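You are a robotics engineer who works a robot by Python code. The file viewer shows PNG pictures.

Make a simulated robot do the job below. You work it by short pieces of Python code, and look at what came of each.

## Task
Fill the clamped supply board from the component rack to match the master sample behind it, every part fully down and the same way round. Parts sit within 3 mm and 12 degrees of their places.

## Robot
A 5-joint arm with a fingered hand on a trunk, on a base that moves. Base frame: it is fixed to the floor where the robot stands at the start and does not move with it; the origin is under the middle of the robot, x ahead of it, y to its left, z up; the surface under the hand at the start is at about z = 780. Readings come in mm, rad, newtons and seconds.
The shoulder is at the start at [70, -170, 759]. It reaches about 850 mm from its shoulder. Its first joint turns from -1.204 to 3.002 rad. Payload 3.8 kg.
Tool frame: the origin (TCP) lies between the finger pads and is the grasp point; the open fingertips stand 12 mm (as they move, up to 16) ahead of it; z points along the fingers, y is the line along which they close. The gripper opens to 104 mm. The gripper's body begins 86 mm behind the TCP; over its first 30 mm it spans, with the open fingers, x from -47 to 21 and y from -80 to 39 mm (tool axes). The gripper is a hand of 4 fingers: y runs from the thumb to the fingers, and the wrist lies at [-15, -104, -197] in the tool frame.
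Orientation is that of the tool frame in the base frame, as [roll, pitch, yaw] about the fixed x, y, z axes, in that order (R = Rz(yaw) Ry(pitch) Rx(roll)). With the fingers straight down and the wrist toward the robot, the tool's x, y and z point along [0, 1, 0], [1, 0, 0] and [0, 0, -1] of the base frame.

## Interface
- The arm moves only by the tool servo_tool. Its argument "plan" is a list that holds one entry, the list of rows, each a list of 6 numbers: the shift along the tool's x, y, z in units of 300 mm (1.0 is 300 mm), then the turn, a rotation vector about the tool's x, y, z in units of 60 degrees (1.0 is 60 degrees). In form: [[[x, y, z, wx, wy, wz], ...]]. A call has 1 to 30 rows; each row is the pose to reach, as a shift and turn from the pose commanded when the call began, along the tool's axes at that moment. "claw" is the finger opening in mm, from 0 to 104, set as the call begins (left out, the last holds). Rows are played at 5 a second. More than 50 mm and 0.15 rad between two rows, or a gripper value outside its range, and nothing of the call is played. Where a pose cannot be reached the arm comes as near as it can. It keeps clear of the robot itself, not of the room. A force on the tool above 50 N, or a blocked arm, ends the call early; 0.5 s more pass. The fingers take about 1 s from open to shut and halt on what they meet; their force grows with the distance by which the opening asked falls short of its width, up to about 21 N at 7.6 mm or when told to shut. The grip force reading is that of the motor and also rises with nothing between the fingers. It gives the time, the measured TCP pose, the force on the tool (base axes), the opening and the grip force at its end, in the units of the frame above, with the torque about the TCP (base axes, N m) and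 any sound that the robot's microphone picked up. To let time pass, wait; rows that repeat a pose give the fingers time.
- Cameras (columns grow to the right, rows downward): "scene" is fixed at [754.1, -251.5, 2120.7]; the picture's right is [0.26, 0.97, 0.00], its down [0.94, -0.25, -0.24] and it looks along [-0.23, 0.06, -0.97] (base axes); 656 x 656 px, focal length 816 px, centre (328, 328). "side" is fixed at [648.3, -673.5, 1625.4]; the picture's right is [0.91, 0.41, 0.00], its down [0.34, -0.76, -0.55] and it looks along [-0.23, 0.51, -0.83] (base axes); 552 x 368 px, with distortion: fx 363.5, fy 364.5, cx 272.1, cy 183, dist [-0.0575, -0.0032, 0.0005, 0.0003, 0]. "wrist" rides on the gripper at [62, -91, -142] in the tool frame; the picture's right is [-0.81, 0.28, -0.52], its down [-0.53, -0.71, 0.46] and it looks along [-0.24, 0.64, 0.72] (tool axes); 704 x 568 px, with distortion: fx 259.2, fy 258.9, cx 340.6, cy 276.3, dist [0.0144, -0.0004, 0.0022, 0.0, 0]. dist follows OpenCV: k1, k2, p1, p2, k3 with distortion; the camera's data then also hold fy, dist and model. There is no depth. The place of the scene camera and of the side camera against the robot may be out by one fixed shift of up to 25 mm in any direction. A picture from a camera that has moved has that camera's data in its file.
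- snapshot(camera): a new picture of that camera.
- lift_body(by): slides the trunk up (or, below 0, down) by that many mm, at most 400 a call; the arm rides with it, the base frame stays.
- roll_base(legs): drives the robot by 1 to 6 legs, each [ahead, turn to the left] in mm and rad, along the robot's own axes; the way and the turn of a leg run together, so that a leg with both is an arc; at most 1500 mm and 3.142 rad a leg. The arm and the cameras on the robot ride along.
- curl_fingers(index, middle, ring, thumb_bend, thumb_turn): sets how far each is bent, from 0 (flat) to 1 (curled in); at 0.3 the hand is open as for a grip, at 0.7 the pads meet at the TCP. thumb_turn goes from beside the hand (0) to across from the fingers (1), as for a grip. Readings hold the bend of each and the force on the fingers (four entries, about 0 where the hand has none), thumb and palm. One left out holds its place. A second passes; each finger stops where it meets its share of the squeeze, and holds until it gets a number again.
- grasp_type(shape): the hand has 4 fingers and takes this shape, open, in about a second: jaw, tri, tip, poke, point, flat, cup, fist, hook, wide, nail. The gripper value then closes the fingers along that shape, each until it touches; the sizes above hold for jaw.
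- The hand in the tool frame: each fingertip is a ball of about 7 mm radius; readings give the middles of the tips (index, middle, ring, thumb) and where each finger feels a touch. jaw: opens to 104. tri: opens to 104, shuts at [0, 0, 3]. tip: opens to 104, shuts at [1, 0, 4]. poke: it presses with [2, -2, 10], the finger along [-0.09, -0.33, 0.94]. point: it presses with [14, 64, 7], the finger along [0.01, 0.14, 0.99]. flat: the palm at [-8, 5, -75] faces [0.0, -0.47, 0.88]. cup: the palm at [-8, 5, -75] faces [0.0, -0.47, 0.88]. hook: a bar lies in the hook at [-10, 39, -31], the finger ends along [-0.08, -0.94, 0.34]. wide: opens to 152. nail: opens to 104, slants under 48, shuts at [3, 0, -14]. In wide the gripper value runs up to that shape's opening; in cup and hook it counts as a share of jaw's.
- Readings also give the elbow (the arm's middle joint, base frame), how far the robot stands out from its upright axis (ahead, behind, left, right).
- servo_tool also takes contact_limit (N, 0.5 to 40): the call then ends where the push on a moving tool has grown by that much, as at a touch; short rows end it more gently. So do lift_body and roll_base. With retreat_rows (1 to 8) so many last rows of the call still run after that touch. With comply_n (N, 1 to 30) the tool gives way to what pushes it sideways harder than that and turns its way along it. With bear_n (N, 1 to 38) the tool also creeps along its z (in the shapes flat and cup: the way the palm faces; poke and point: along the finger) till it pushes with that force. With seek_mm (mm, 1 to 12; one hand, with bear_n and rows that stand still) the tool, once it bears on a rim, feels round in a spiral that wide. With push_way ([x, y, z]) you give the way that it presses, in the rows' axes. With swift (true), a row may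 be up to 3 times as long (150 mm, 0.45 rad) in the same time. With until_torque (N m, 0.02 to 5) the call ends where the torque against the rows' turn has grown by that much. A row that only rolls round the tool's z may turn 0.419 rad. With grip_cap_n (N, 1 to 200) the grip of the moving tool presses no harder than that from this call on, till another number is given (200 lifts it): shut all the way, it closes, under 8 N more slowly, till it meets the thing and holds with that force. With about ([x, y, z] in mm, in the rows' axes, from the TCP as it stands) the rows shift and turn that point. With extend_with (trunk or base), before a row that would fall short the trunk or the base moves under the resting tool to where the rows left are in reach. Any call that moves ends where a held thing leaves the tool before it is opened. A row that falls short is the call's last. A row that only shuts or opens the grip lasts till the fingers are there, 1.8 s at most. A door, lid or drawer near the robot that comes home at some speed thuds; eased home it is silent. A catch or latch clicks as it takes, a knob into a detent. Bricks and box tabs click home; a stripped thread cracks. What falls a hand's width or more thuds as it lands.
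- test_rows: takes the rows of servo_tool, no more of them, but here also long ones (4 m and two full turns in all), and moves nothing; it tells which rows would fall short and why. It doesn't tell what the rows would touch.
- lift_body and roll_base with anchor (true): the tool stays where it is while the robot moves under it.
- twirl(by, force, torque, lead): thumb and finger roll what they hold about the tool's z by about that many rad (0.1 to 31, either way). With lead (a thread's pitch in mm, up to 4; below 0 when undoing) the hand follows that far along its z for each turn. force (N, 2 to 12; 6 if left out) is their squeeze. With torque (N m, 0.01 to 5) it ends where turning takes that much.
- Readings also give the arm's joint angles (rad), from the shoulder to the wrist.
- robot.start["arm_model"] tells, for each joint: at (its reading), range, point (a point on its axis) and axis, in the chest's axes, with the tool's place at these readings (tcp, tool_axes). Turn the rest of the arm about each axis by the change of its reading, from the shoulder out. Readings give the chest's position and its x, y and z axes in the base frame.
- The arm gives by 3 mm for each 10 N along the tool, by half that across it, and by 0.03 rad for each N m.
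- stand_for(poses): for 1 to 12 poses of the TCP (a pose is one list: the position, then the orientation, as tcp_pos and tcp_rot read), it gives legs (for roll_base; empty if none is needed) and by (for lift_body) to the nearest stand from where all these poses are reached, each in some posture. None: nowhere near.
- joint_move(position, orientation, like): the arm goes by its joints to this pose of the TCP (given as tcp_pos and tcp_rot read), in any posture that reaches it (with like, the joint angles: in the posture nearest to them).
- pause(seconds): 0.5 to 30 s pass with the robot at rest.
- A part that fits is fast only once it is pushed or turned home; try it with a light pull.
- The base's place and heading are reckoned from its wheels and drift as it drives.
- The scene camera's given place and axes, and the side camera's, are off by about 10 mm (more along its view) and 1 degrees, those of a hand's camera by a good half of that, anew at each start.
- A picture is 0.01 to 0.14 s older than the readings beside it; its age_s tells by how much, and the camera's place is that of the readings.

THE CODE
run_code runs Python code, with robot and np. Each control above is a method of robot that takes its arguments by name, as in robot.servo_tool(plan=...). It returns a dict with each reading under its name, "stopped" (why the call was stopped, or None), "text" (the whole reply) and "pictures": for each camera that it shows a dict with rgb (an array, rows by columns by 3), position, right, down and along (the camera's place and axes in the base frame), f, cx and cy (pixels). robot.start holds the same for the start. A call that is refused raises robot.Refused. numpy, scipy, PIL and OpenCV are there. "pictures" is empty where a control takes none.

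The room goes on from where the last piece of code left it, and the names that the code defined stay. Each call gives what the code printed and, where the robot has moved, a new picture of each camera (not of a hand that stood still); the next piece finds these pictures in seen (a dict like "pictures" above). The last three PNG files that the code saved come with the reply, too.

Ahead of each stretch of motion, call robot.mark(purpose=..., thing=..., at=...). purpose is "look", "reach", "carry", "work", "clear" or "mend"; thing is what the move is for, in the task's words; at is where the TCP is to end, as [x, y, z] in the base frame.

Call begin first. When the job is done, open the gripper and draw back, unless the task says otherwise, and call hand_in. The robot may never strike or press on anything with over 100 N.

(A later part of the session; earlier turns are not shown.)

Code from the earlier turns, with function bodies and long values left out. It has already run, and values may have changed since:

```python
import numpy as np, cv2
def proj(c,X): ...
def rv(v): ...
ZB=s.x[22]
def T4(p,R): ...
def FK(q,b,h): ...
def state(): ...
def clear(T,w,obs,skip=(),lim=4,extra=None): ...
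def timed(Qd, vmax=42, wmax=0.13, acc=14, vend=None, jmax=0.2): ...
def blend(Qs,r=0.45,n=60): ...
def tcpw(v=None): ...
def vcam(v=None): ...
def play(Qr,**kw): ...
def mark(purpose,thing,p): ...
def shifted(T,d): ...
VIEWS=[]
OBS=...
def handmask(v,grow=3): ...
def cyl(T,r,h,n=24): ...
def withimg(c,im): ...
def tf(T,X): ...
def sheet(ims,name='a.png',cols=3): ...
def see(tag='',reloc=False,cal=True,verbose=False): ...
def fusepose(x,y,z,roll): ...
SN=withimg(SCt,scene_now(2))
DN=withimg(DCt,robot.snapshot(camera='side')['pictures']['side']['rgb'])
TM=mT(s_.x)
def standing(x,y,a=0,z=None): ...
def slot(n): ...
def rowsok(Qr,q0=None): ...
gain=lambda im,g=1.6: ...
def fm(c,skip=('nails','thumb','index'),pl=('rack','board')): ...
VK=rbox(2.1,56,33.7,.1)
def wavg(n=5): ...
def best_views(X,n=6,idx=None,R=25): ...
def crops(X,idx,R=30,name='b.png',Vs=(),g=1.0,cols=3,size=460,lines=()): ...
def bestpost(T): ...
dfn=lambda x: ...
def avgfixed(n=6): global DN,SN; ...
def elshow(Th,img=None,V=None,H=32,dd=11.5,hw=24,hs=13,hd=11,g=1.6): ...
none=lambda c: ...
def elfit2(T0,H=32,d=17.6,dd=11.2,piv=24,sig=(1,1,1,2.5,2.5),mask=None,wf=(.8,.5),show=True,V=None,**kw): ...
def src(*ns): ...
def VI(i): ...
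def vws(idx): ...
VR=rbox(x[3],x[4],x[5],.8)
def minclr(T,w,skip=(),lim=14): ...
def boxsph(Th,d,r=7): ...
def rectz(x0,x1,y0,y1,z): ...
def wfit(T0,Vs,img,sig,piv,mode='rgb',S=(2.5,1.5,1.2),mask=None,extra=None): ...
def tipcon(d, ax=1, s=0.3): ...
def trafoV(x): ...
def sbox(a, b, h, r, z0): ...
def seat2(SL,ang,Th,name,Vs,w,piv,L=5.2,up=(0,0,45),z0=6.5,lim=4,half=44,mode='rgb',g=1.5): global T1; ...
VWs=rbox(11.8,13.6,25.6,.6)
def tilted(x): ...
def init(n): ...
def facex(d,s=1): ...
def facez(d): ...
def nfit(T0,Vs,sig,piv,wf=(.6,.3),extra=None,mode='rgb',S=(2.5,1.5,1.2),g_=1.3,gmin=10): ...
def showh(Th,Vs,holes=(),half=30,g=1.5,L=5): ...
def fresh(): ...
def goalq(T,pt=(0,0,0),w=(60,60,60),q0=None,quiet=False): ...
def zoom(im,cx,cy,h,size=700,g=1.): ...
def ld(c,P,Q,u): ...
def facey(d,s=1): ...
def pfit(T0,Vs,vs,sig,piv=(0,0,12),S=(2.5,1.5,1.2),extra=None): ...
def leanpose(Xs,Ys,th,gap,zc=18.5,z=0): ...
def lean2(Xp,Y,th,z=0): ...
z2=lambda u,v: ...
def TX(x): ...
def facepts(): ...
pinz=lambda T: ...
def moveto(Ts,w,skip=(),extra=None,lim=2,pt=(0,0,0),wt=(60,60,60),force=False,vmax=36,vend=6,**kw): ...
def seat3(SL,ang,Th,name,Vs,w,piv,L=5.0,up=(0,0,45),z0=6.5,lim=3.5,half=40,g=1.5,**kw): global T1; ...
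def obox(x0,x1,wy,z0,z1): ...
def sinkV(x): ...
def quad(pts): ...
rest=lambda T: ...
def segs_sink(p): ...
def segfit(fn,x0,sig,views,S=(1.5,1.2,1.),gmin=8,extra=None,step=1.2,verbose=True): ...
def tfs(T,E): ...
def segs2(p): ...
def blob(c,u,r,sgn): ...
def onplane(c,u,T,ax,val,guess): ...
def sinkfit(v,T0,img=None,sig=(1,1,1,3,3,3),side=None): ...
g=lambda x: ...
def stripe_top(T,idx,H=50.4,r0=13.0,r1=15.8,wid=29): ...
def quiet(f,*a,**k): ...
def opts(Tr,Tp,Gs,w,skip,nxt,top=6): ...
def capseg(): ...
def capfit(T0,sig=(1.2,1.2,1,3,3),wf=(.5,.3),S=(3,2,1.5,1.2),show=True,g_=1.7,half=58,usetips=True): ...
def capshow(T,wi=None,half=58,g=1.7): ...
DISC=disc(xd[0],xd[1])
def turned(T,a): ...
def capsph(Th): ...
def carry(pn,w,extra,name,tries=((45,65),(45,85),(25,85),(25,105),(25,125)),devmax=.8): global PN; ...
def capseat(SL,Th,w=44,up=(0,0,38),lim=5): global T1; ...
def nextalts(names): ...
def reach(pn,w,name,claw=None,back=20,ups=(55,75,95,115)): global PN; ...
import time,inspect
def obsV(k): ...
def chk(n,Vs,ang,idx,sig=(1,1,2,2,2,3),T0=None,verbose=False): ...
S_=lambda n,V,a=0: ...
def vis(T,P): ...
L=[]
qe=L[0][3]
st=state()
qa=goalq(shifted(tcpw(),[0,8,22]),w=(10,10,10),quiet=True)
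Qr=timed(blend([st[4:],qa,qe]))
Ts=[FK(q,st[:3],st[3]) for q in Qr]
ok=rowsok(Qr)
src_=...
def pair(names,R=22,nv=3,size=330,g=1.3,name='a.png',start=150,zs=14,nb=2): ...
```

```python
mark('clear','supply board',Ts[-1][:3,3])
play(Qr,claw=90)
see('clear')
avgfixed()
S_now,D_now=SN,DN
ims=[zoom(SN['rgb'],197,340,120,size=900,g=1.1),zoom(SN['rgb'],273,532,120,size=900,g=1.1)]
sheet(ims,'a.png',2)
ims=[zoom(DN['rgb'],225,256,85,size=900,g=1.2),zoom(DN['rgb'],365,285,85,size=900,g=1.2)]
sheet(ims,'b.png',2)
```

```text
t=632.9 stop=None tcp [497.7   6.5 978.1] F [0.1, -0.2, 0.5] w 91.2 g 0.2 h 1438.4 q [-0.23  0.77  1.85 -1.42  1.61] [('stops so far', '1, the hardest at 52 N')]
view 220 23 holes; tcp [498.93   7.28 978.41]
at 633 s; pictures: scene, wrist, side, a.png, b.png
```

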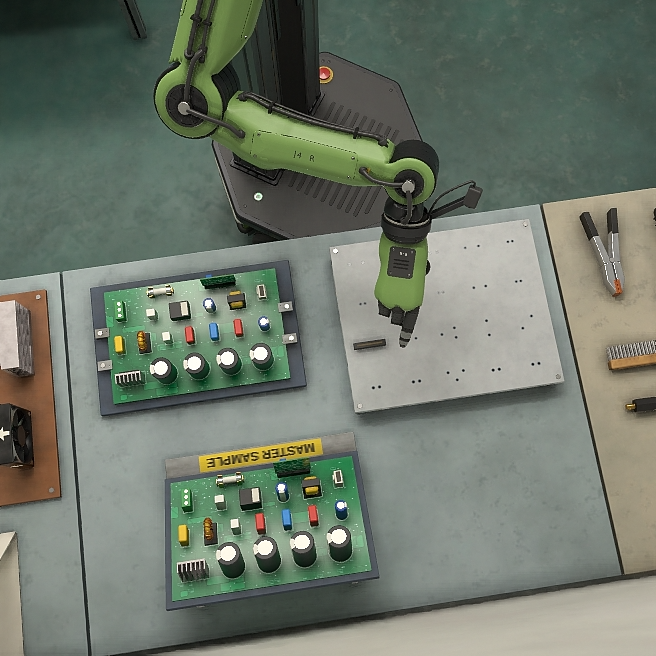

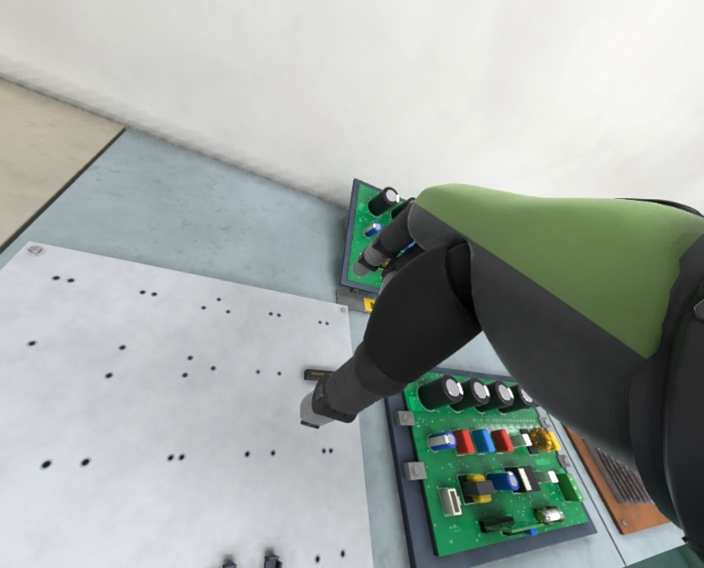

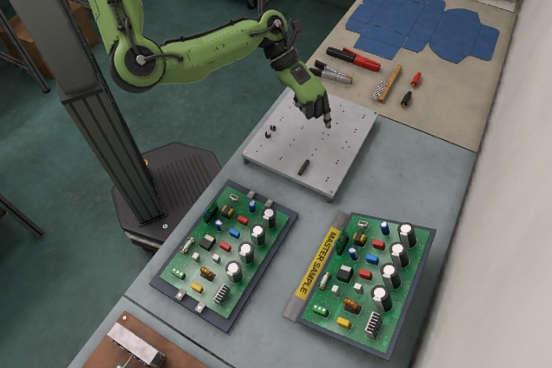

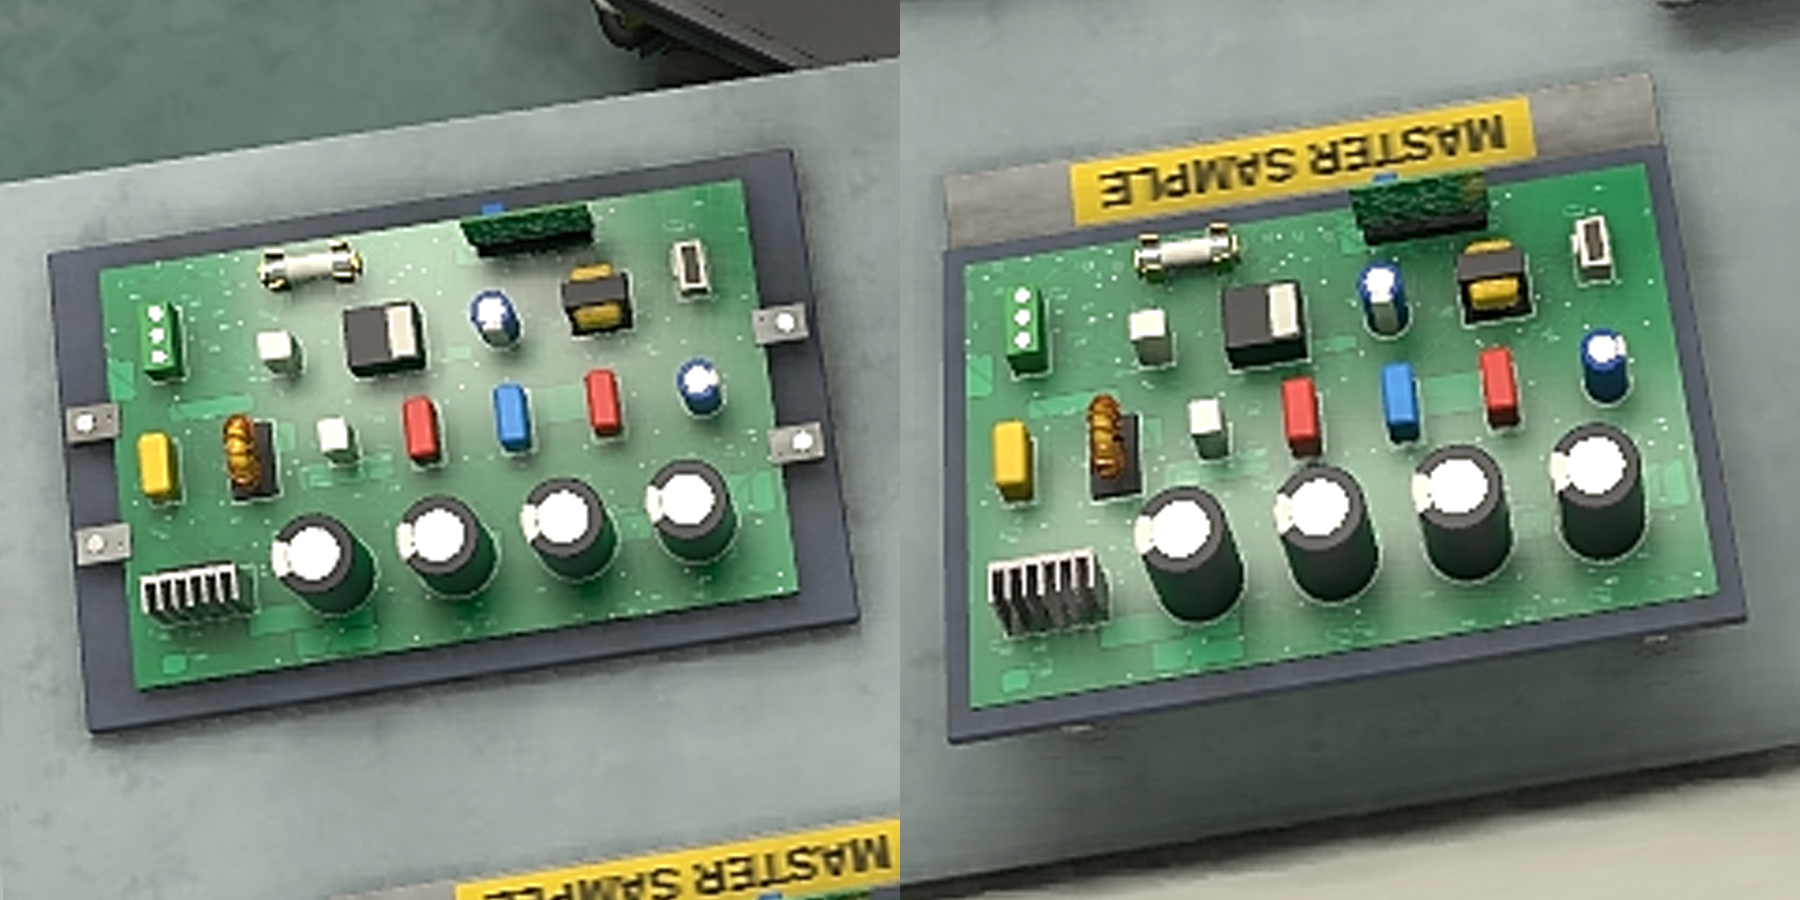

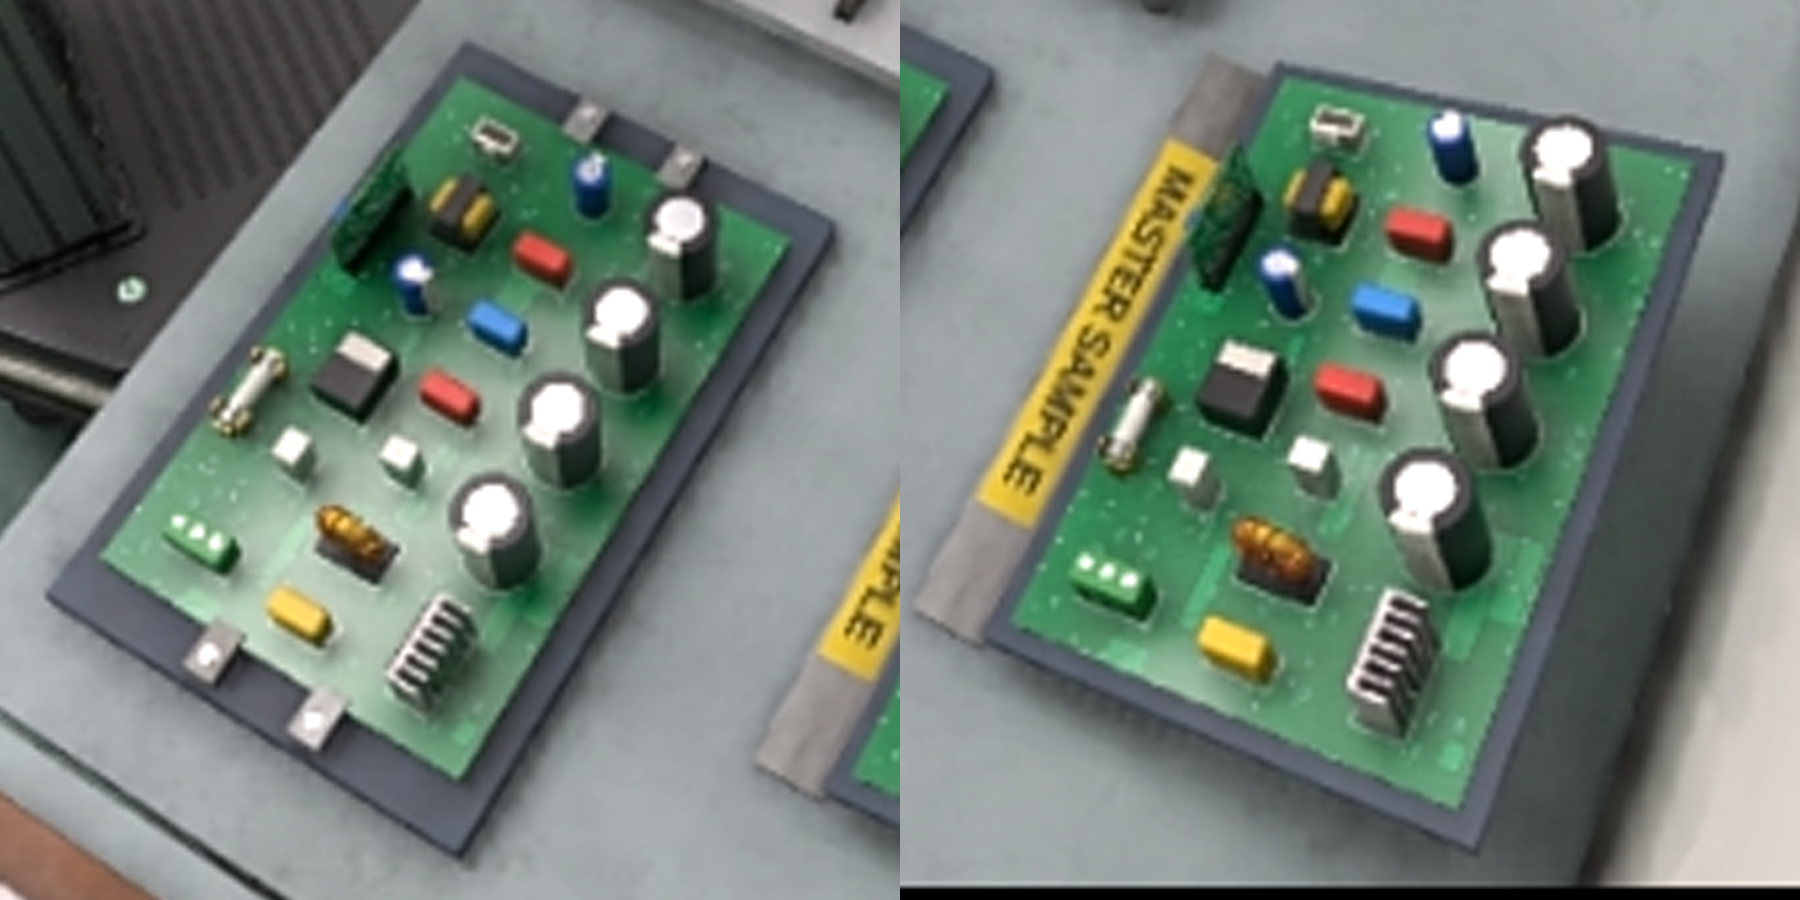

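```python
print(OBS['B_card'][1][:3,3],OBS['B_card'][2],OBS['fuseB'][0],OBS['fuseB'][1][:3,3],OBS['fuseB'][2],OBS['socket'][1][:3,3],OBS['socket'][2])
Pc=np.array([368.5,-277.4,ZB])
def cardV(z): return tf(T4(Pc+[0,0,z],np.eye(3)),VK)
iv=[189,192,196,203,213,220]
crops(Pc+[0,0,25],iv,R=45,Vs=[cardV(9)],g=1.5,size=460,name='a.png')
Xm=tf(TM,[368.5,-277.4,25])[0]
crops(Xm,[192,210,185,124,217,219],R=45,Vs=[tf(TM,cardV(9)-[0,0,ZB])],g=1.5,size=460,name='b.png')
c=vcam(VIEWS[220]); im=wavg(6); sheet([zoom(im,495,470,110,size=1000,g=1.4)],'c.png',1)
```

```text
[ 367.5   -277.35   800.531] [ 8.4 56.  43. ] b [ 370.8   -377.8    801.038] [45. 16. 15.] [ 370.3   -277.35   800.503] [10. 52.  9.]
at 633 s; pictures: a.png, b.png, c.png
```

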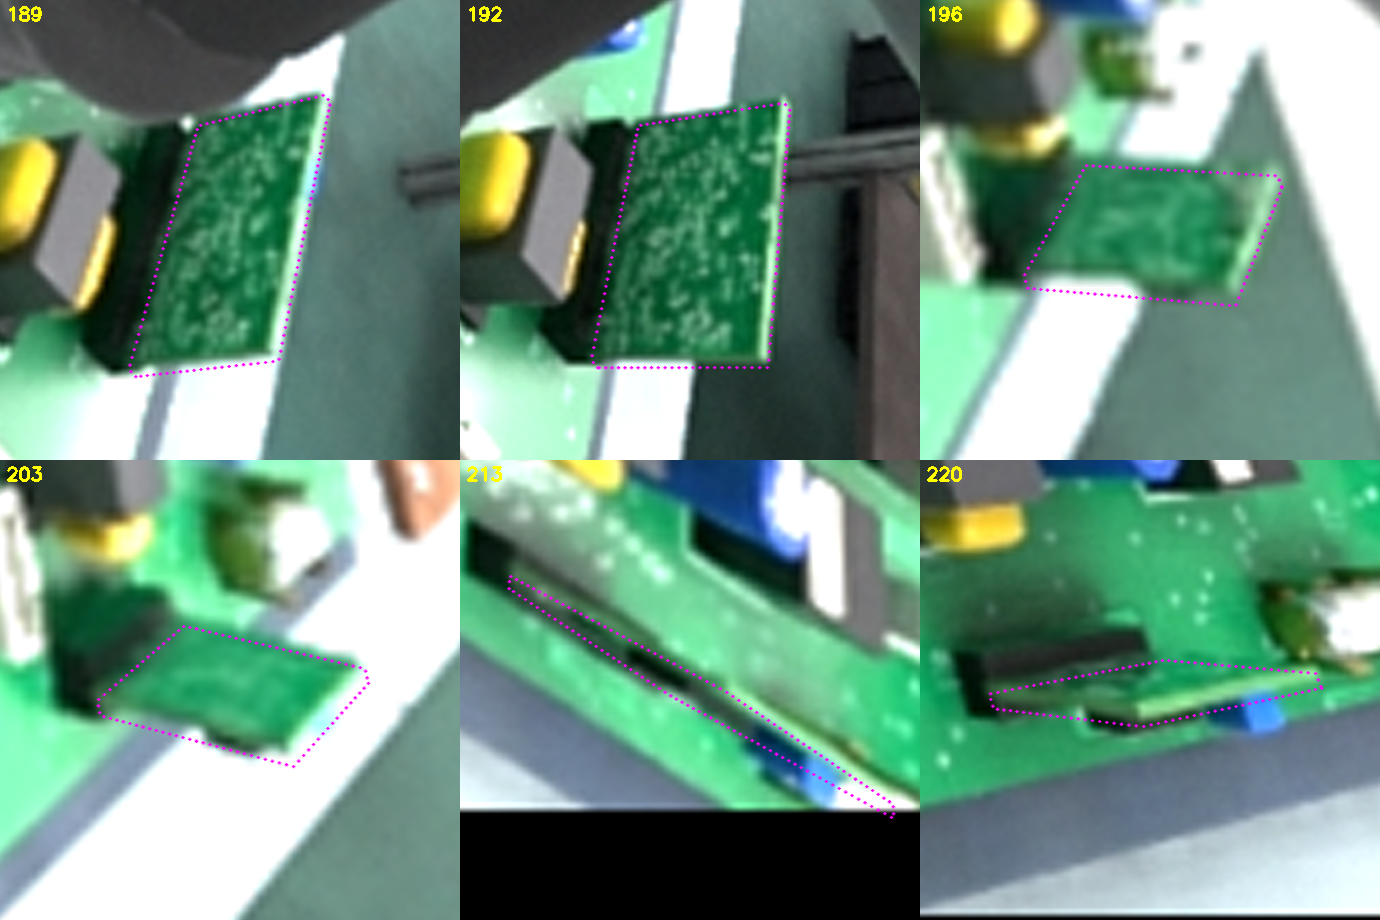

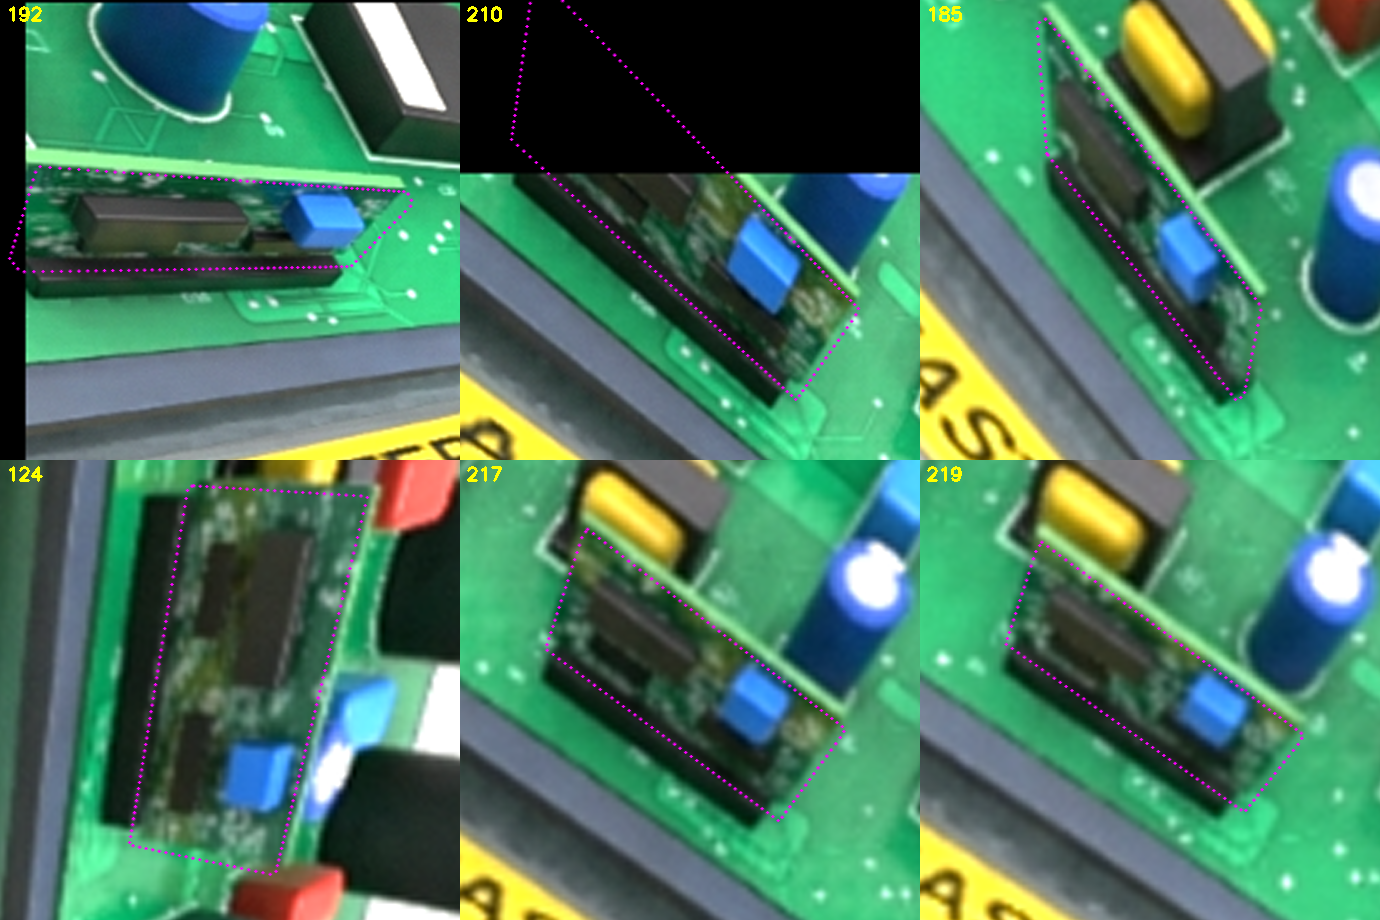

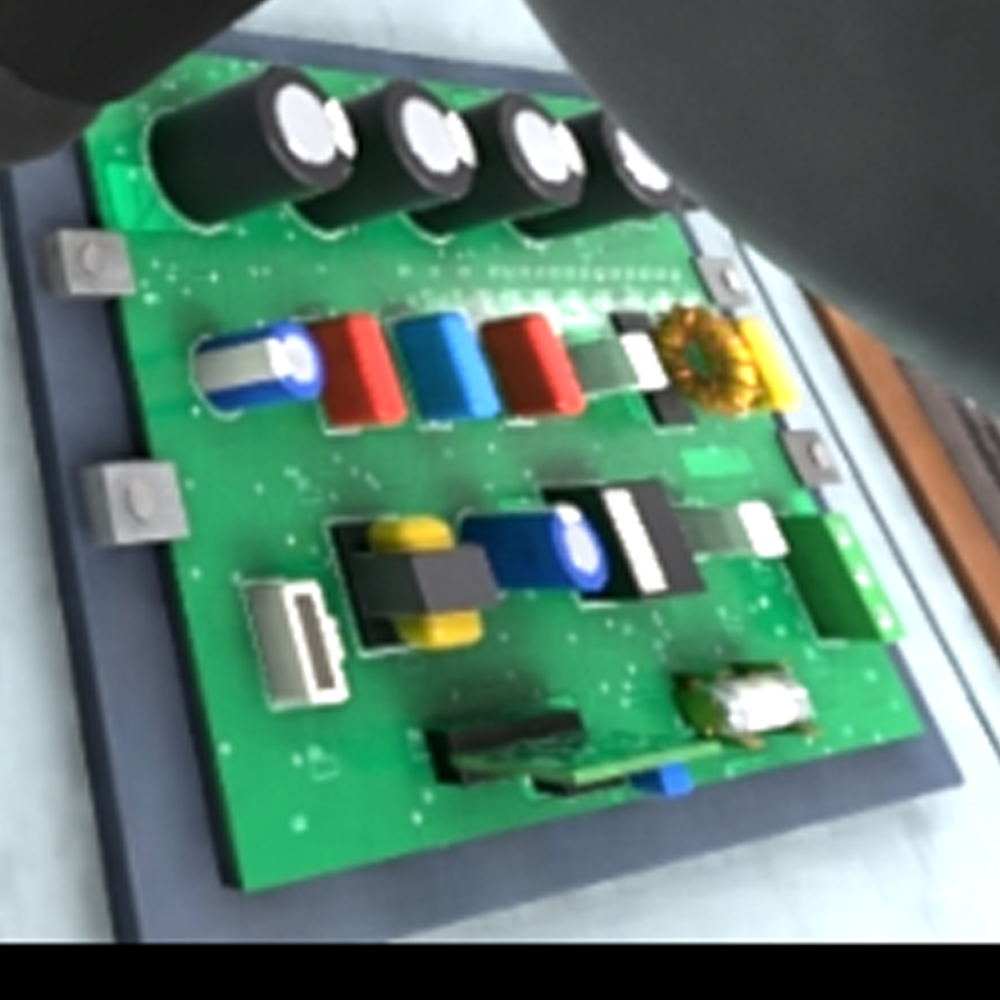

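```python
def f6(Vs,T0,views,sig,lab,S=(2.5,1.5,1.2),gmin=10):
    g=lambda x:T0@T4(x[:3],rv(np.radians(x[3:]))); print(lab,end=' ')
    x=fitn(lambda x:[tf(g(x),V) for V in Vs],np.zeros(6),sig,views,S=S,gmin=gmin); return g(x)
def wv(idx,g=1.4): return [(withimg(vcam(VIEWS[i]),gain(vcam(VIEWS[i])['rgb'],g)),handmask(VIEWS[i]),1) for i in idx]
Tc=T4([370.3,-277.35,ZB+9],np.eye(3))
Tb=f6([VK],Tc,wv([189,192,196,203,220]),(1,1,2,1,2,1),'card board')
Tm=f6([VK],TM@T4([370.3,-277.35,9],np.eye(3)),wv([192,210,185,124,217,219]),(1.5,1,2,1,2,1),'card master')
crops(Pc+[0,0,25],[189,192,220],R=45,Vs=[tf(Tc,VK)],g=1.5,size=520,name='a.png')
fx=[(withimg(c0_,gain(c0_['rgb'],1.0)),np.zeros(c0_['rgb'].shape[:2],bool),1) for c0_ in (SN,DN)]
for n in ('c1','c2','c3','c4'):
    idx={'c1':[202,216,217,220],'c2':[211,216,220],'c3':[219,220],'c4':[207,211,216,219,220]}[n]
    f6([DISC],standing(*slot(n),0,ZB),wv(idx,1.0)+fx,(1.5,1.5,2,.01,.01,.01),n+' top disc')
Xf=OBS['fuseB'][1][:3,3]
print(best_views(Xf+[0,0,10],n=8,idx=list(range(150,221)),R=25), best_views(tf(TM,Xf-[0,0,ZB-10])[0],n=8,R=25))
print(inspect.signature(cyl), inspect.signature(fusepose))
```

```text
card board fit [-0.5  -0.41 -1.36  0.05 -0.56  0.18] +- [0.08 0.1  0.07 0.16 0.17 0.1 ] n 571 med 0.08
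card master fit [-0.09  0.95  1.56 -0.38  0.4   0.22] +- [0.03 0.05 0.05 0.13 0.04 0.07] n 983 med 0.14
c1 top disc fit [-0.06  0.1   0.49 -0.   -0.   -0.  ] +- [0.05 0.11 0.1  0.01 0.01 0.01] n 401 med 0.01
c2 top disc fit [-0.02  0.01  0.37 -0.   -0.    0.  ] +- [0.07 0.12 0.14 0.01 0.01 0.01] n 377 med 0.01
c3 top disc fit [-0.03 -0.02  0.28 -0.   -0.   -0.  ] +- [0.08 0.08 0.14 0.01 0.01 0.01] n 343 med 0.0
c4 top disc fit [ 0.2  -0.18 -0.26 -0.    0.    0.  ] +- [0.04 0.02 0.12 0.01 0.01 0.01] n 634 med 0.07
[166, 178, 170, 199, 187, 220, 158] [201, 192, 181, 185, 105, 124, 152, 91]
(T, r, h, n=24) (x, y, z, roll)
at 633 s; pictures: a.png
```

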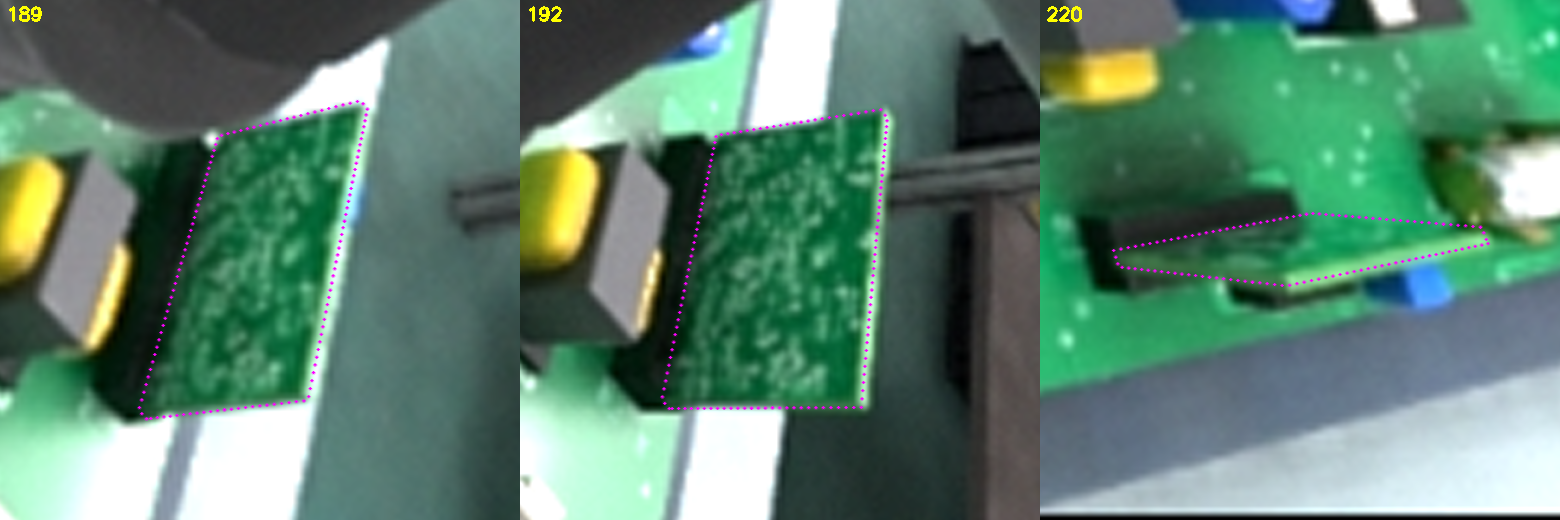

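```python
a=np.linspace(0,2*np.pi,40,endpoint=False)
def fuV(r,h): return np.r_[np.c_[r*np.cos(a),0*a-h,r*np.sin(a)],np.c_[r*np.cos(a),0*a+h,r*np.sin(a)]]
def ffit(T0,views,lab):
    g=lambda x:T0@T4([x[0],0,x[1]],rv(np.radians([x[2],0,x[3]])))
    # only the white barrel between the clips
    vs=[]
    for c,m,w in views:
        u=proj(c,tf(T0,fuV(9,8))); mm=np.ones(m.shape,np.uint8); cv2.fillConvexPoly(mm,cv2.convexHull(u.round().astype(np.int32)),0); vs.append((c,m|(mm>0),w))
    print(lab,end=' '); x=fitn(lambda x:[tf(g(x),fuV(x[4]+5,19))],np.zeros(5),(2,3,2,2,.6),vs,S=(4,2.5,1.5,1.2),gmin=10); return g(x),x
Tf,xf=ffit(T4([370.8,-377.8,ZB+9],np.eye(3)),wv([166,178,170,199,187,220,158,202],1.0),'fuse board')
Tfm,xm=ffit(TM@T4([370.8,-377.8,9],np.eye(3)),wv([201,192,181,185,105,124,152,91],1.0),'fuse master')
crops(Tf[:3,3],[166,178,170,199,187,220],R=32,Vs=[tf(Tf,fuV(5+xf[4],19))],g=1.0,size=440,name='a.png')
crops(Tfm[:3,3],[201,192,181,185,105,124],R=32,Vs=[tf(Tfm,fuV(5+xm[4],19))],g=1.0,size=440,name='b.png')
```

```text
fuse board fit [-0.19  0.98  0.43 -0.05  0.05] +- [0.03 0.06 0.54 0.27 0.01] n 405 med 0.03
fuse master fit [-0.19  3.65 -0.24  0.41 -0.1 ] +- [0.07 0.11 0.89 0.53 0.02] n 428 med 0.06
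at 633 s; pictures: a.png, b.png
```

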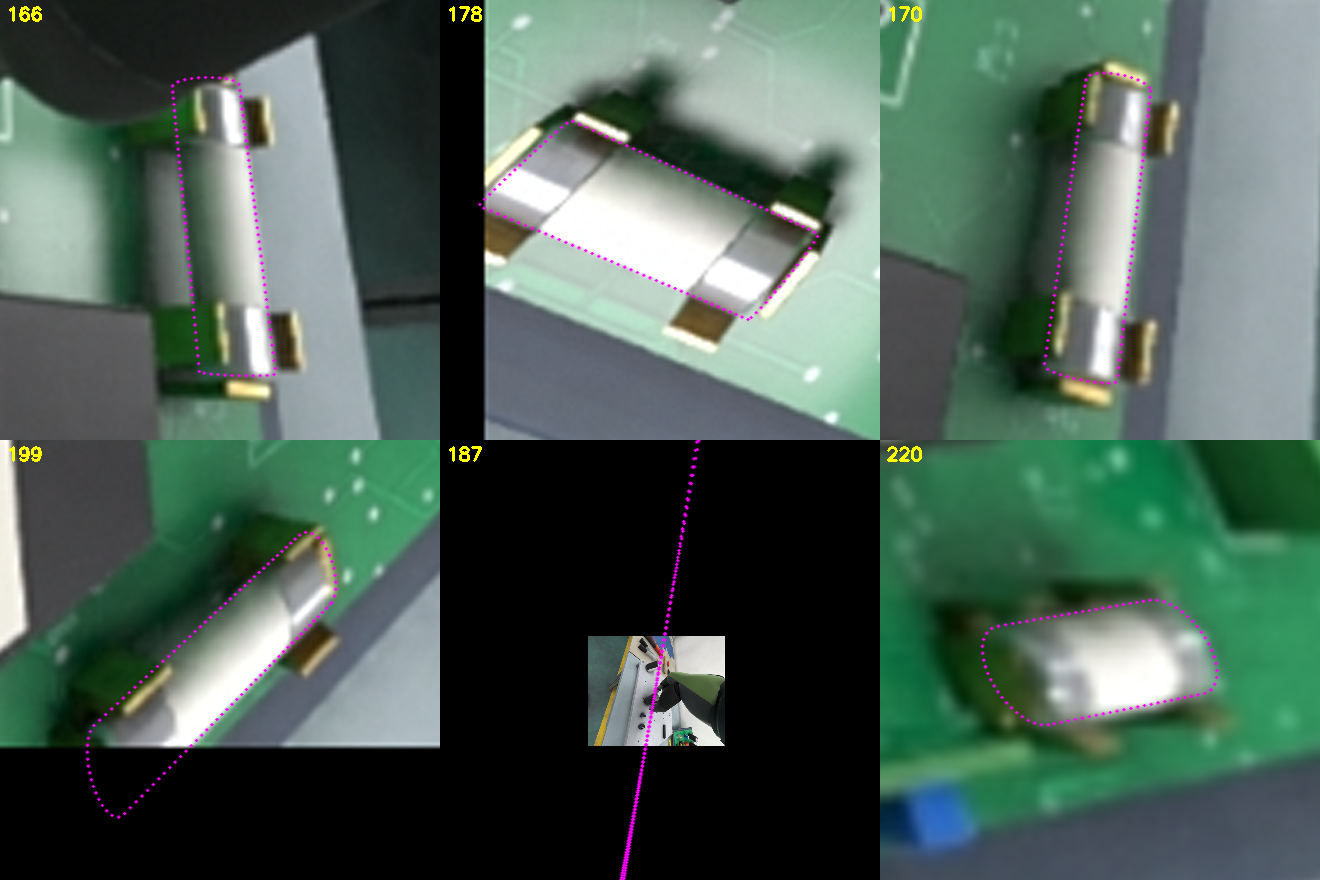

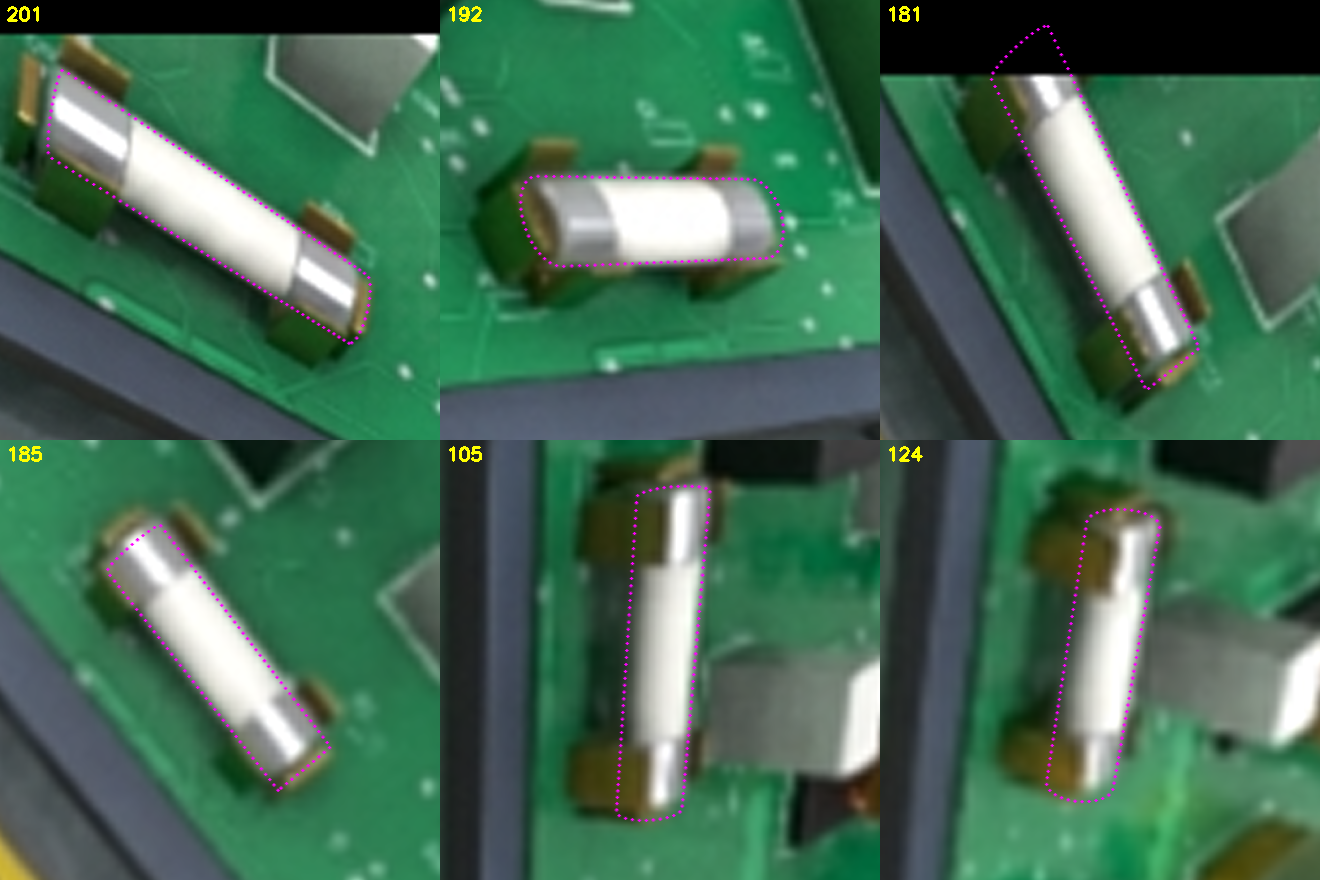

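```python
for n,V in (('relay',VR),('whA',VWs)):
    f6([V],TM@standing(*slot(n),0,0),wv([201,192,181,185,105,124,210],1.2),(1.5,1.5,3,.01,.01,1),n+' master',S=(4,2.5,1.5,1.2))
    f6([V],standing(*slot(n),0,ZB),wv([178,183,185,198,201,210,220],1.2),(1.5,1.5,3,.01,.01,1),n+' board',S=(2.5,1.5,1.2))
# compare whole scene with the start
s0=robot.start['pictures']; 
sheet([cv2.resize(s0['scene']['rgb'],(800,800)),cv2.resize(SN['rgb'].astype(np.uint8),(800,800))],'a.png',2)
```

```text
relay master fit [-0.4   1.1   1.75 -0.    0.    0.35] +- [0.05 0.04 0.05 0.01 0.01 0.16] n 683 med 0.11
relay board fit [ 0.59 -0.37  0.07  0.01 -0.    0.39] +- [0.02 0.02 0.04 0.01 0.01 0.05] n 1030 med 0.18
whA master fit [-0.22  0.92 -0.09 -0.    0.    0.73] +- [0.06 0.05 0.09 0.01 0.01 0.43] n 522 med 0.08
whA board fit [ 0.16  0.19  0.7   0.   -0.   -0.14] +- [0.02 0.04 0.06 0.01 0.01 0.13] n 734 med 0.12
at 633 s; pictures: a.png
```

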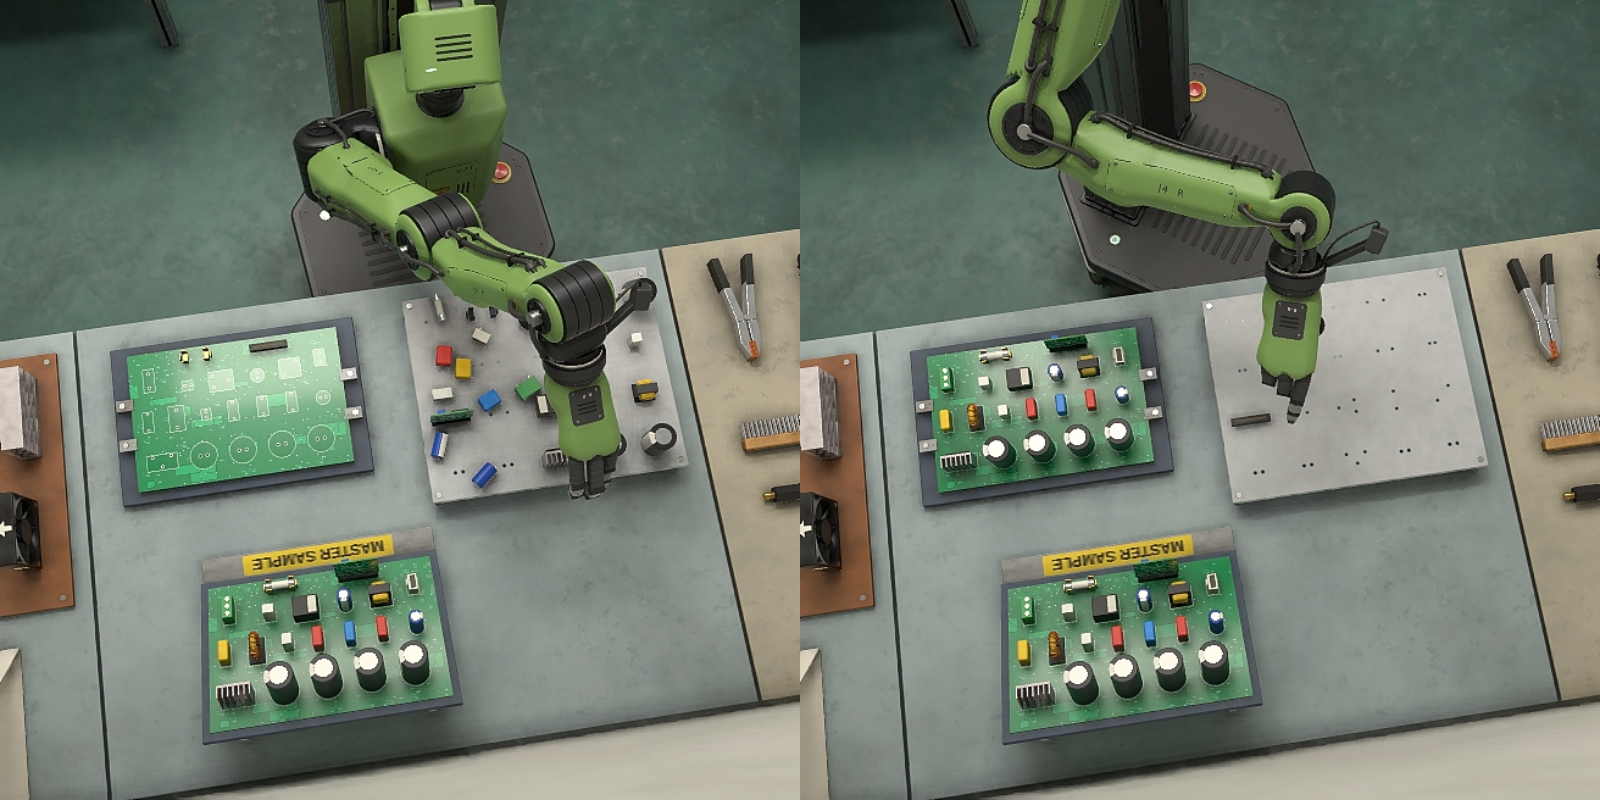

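Request:
hand_in()

```text
Handed in.
```

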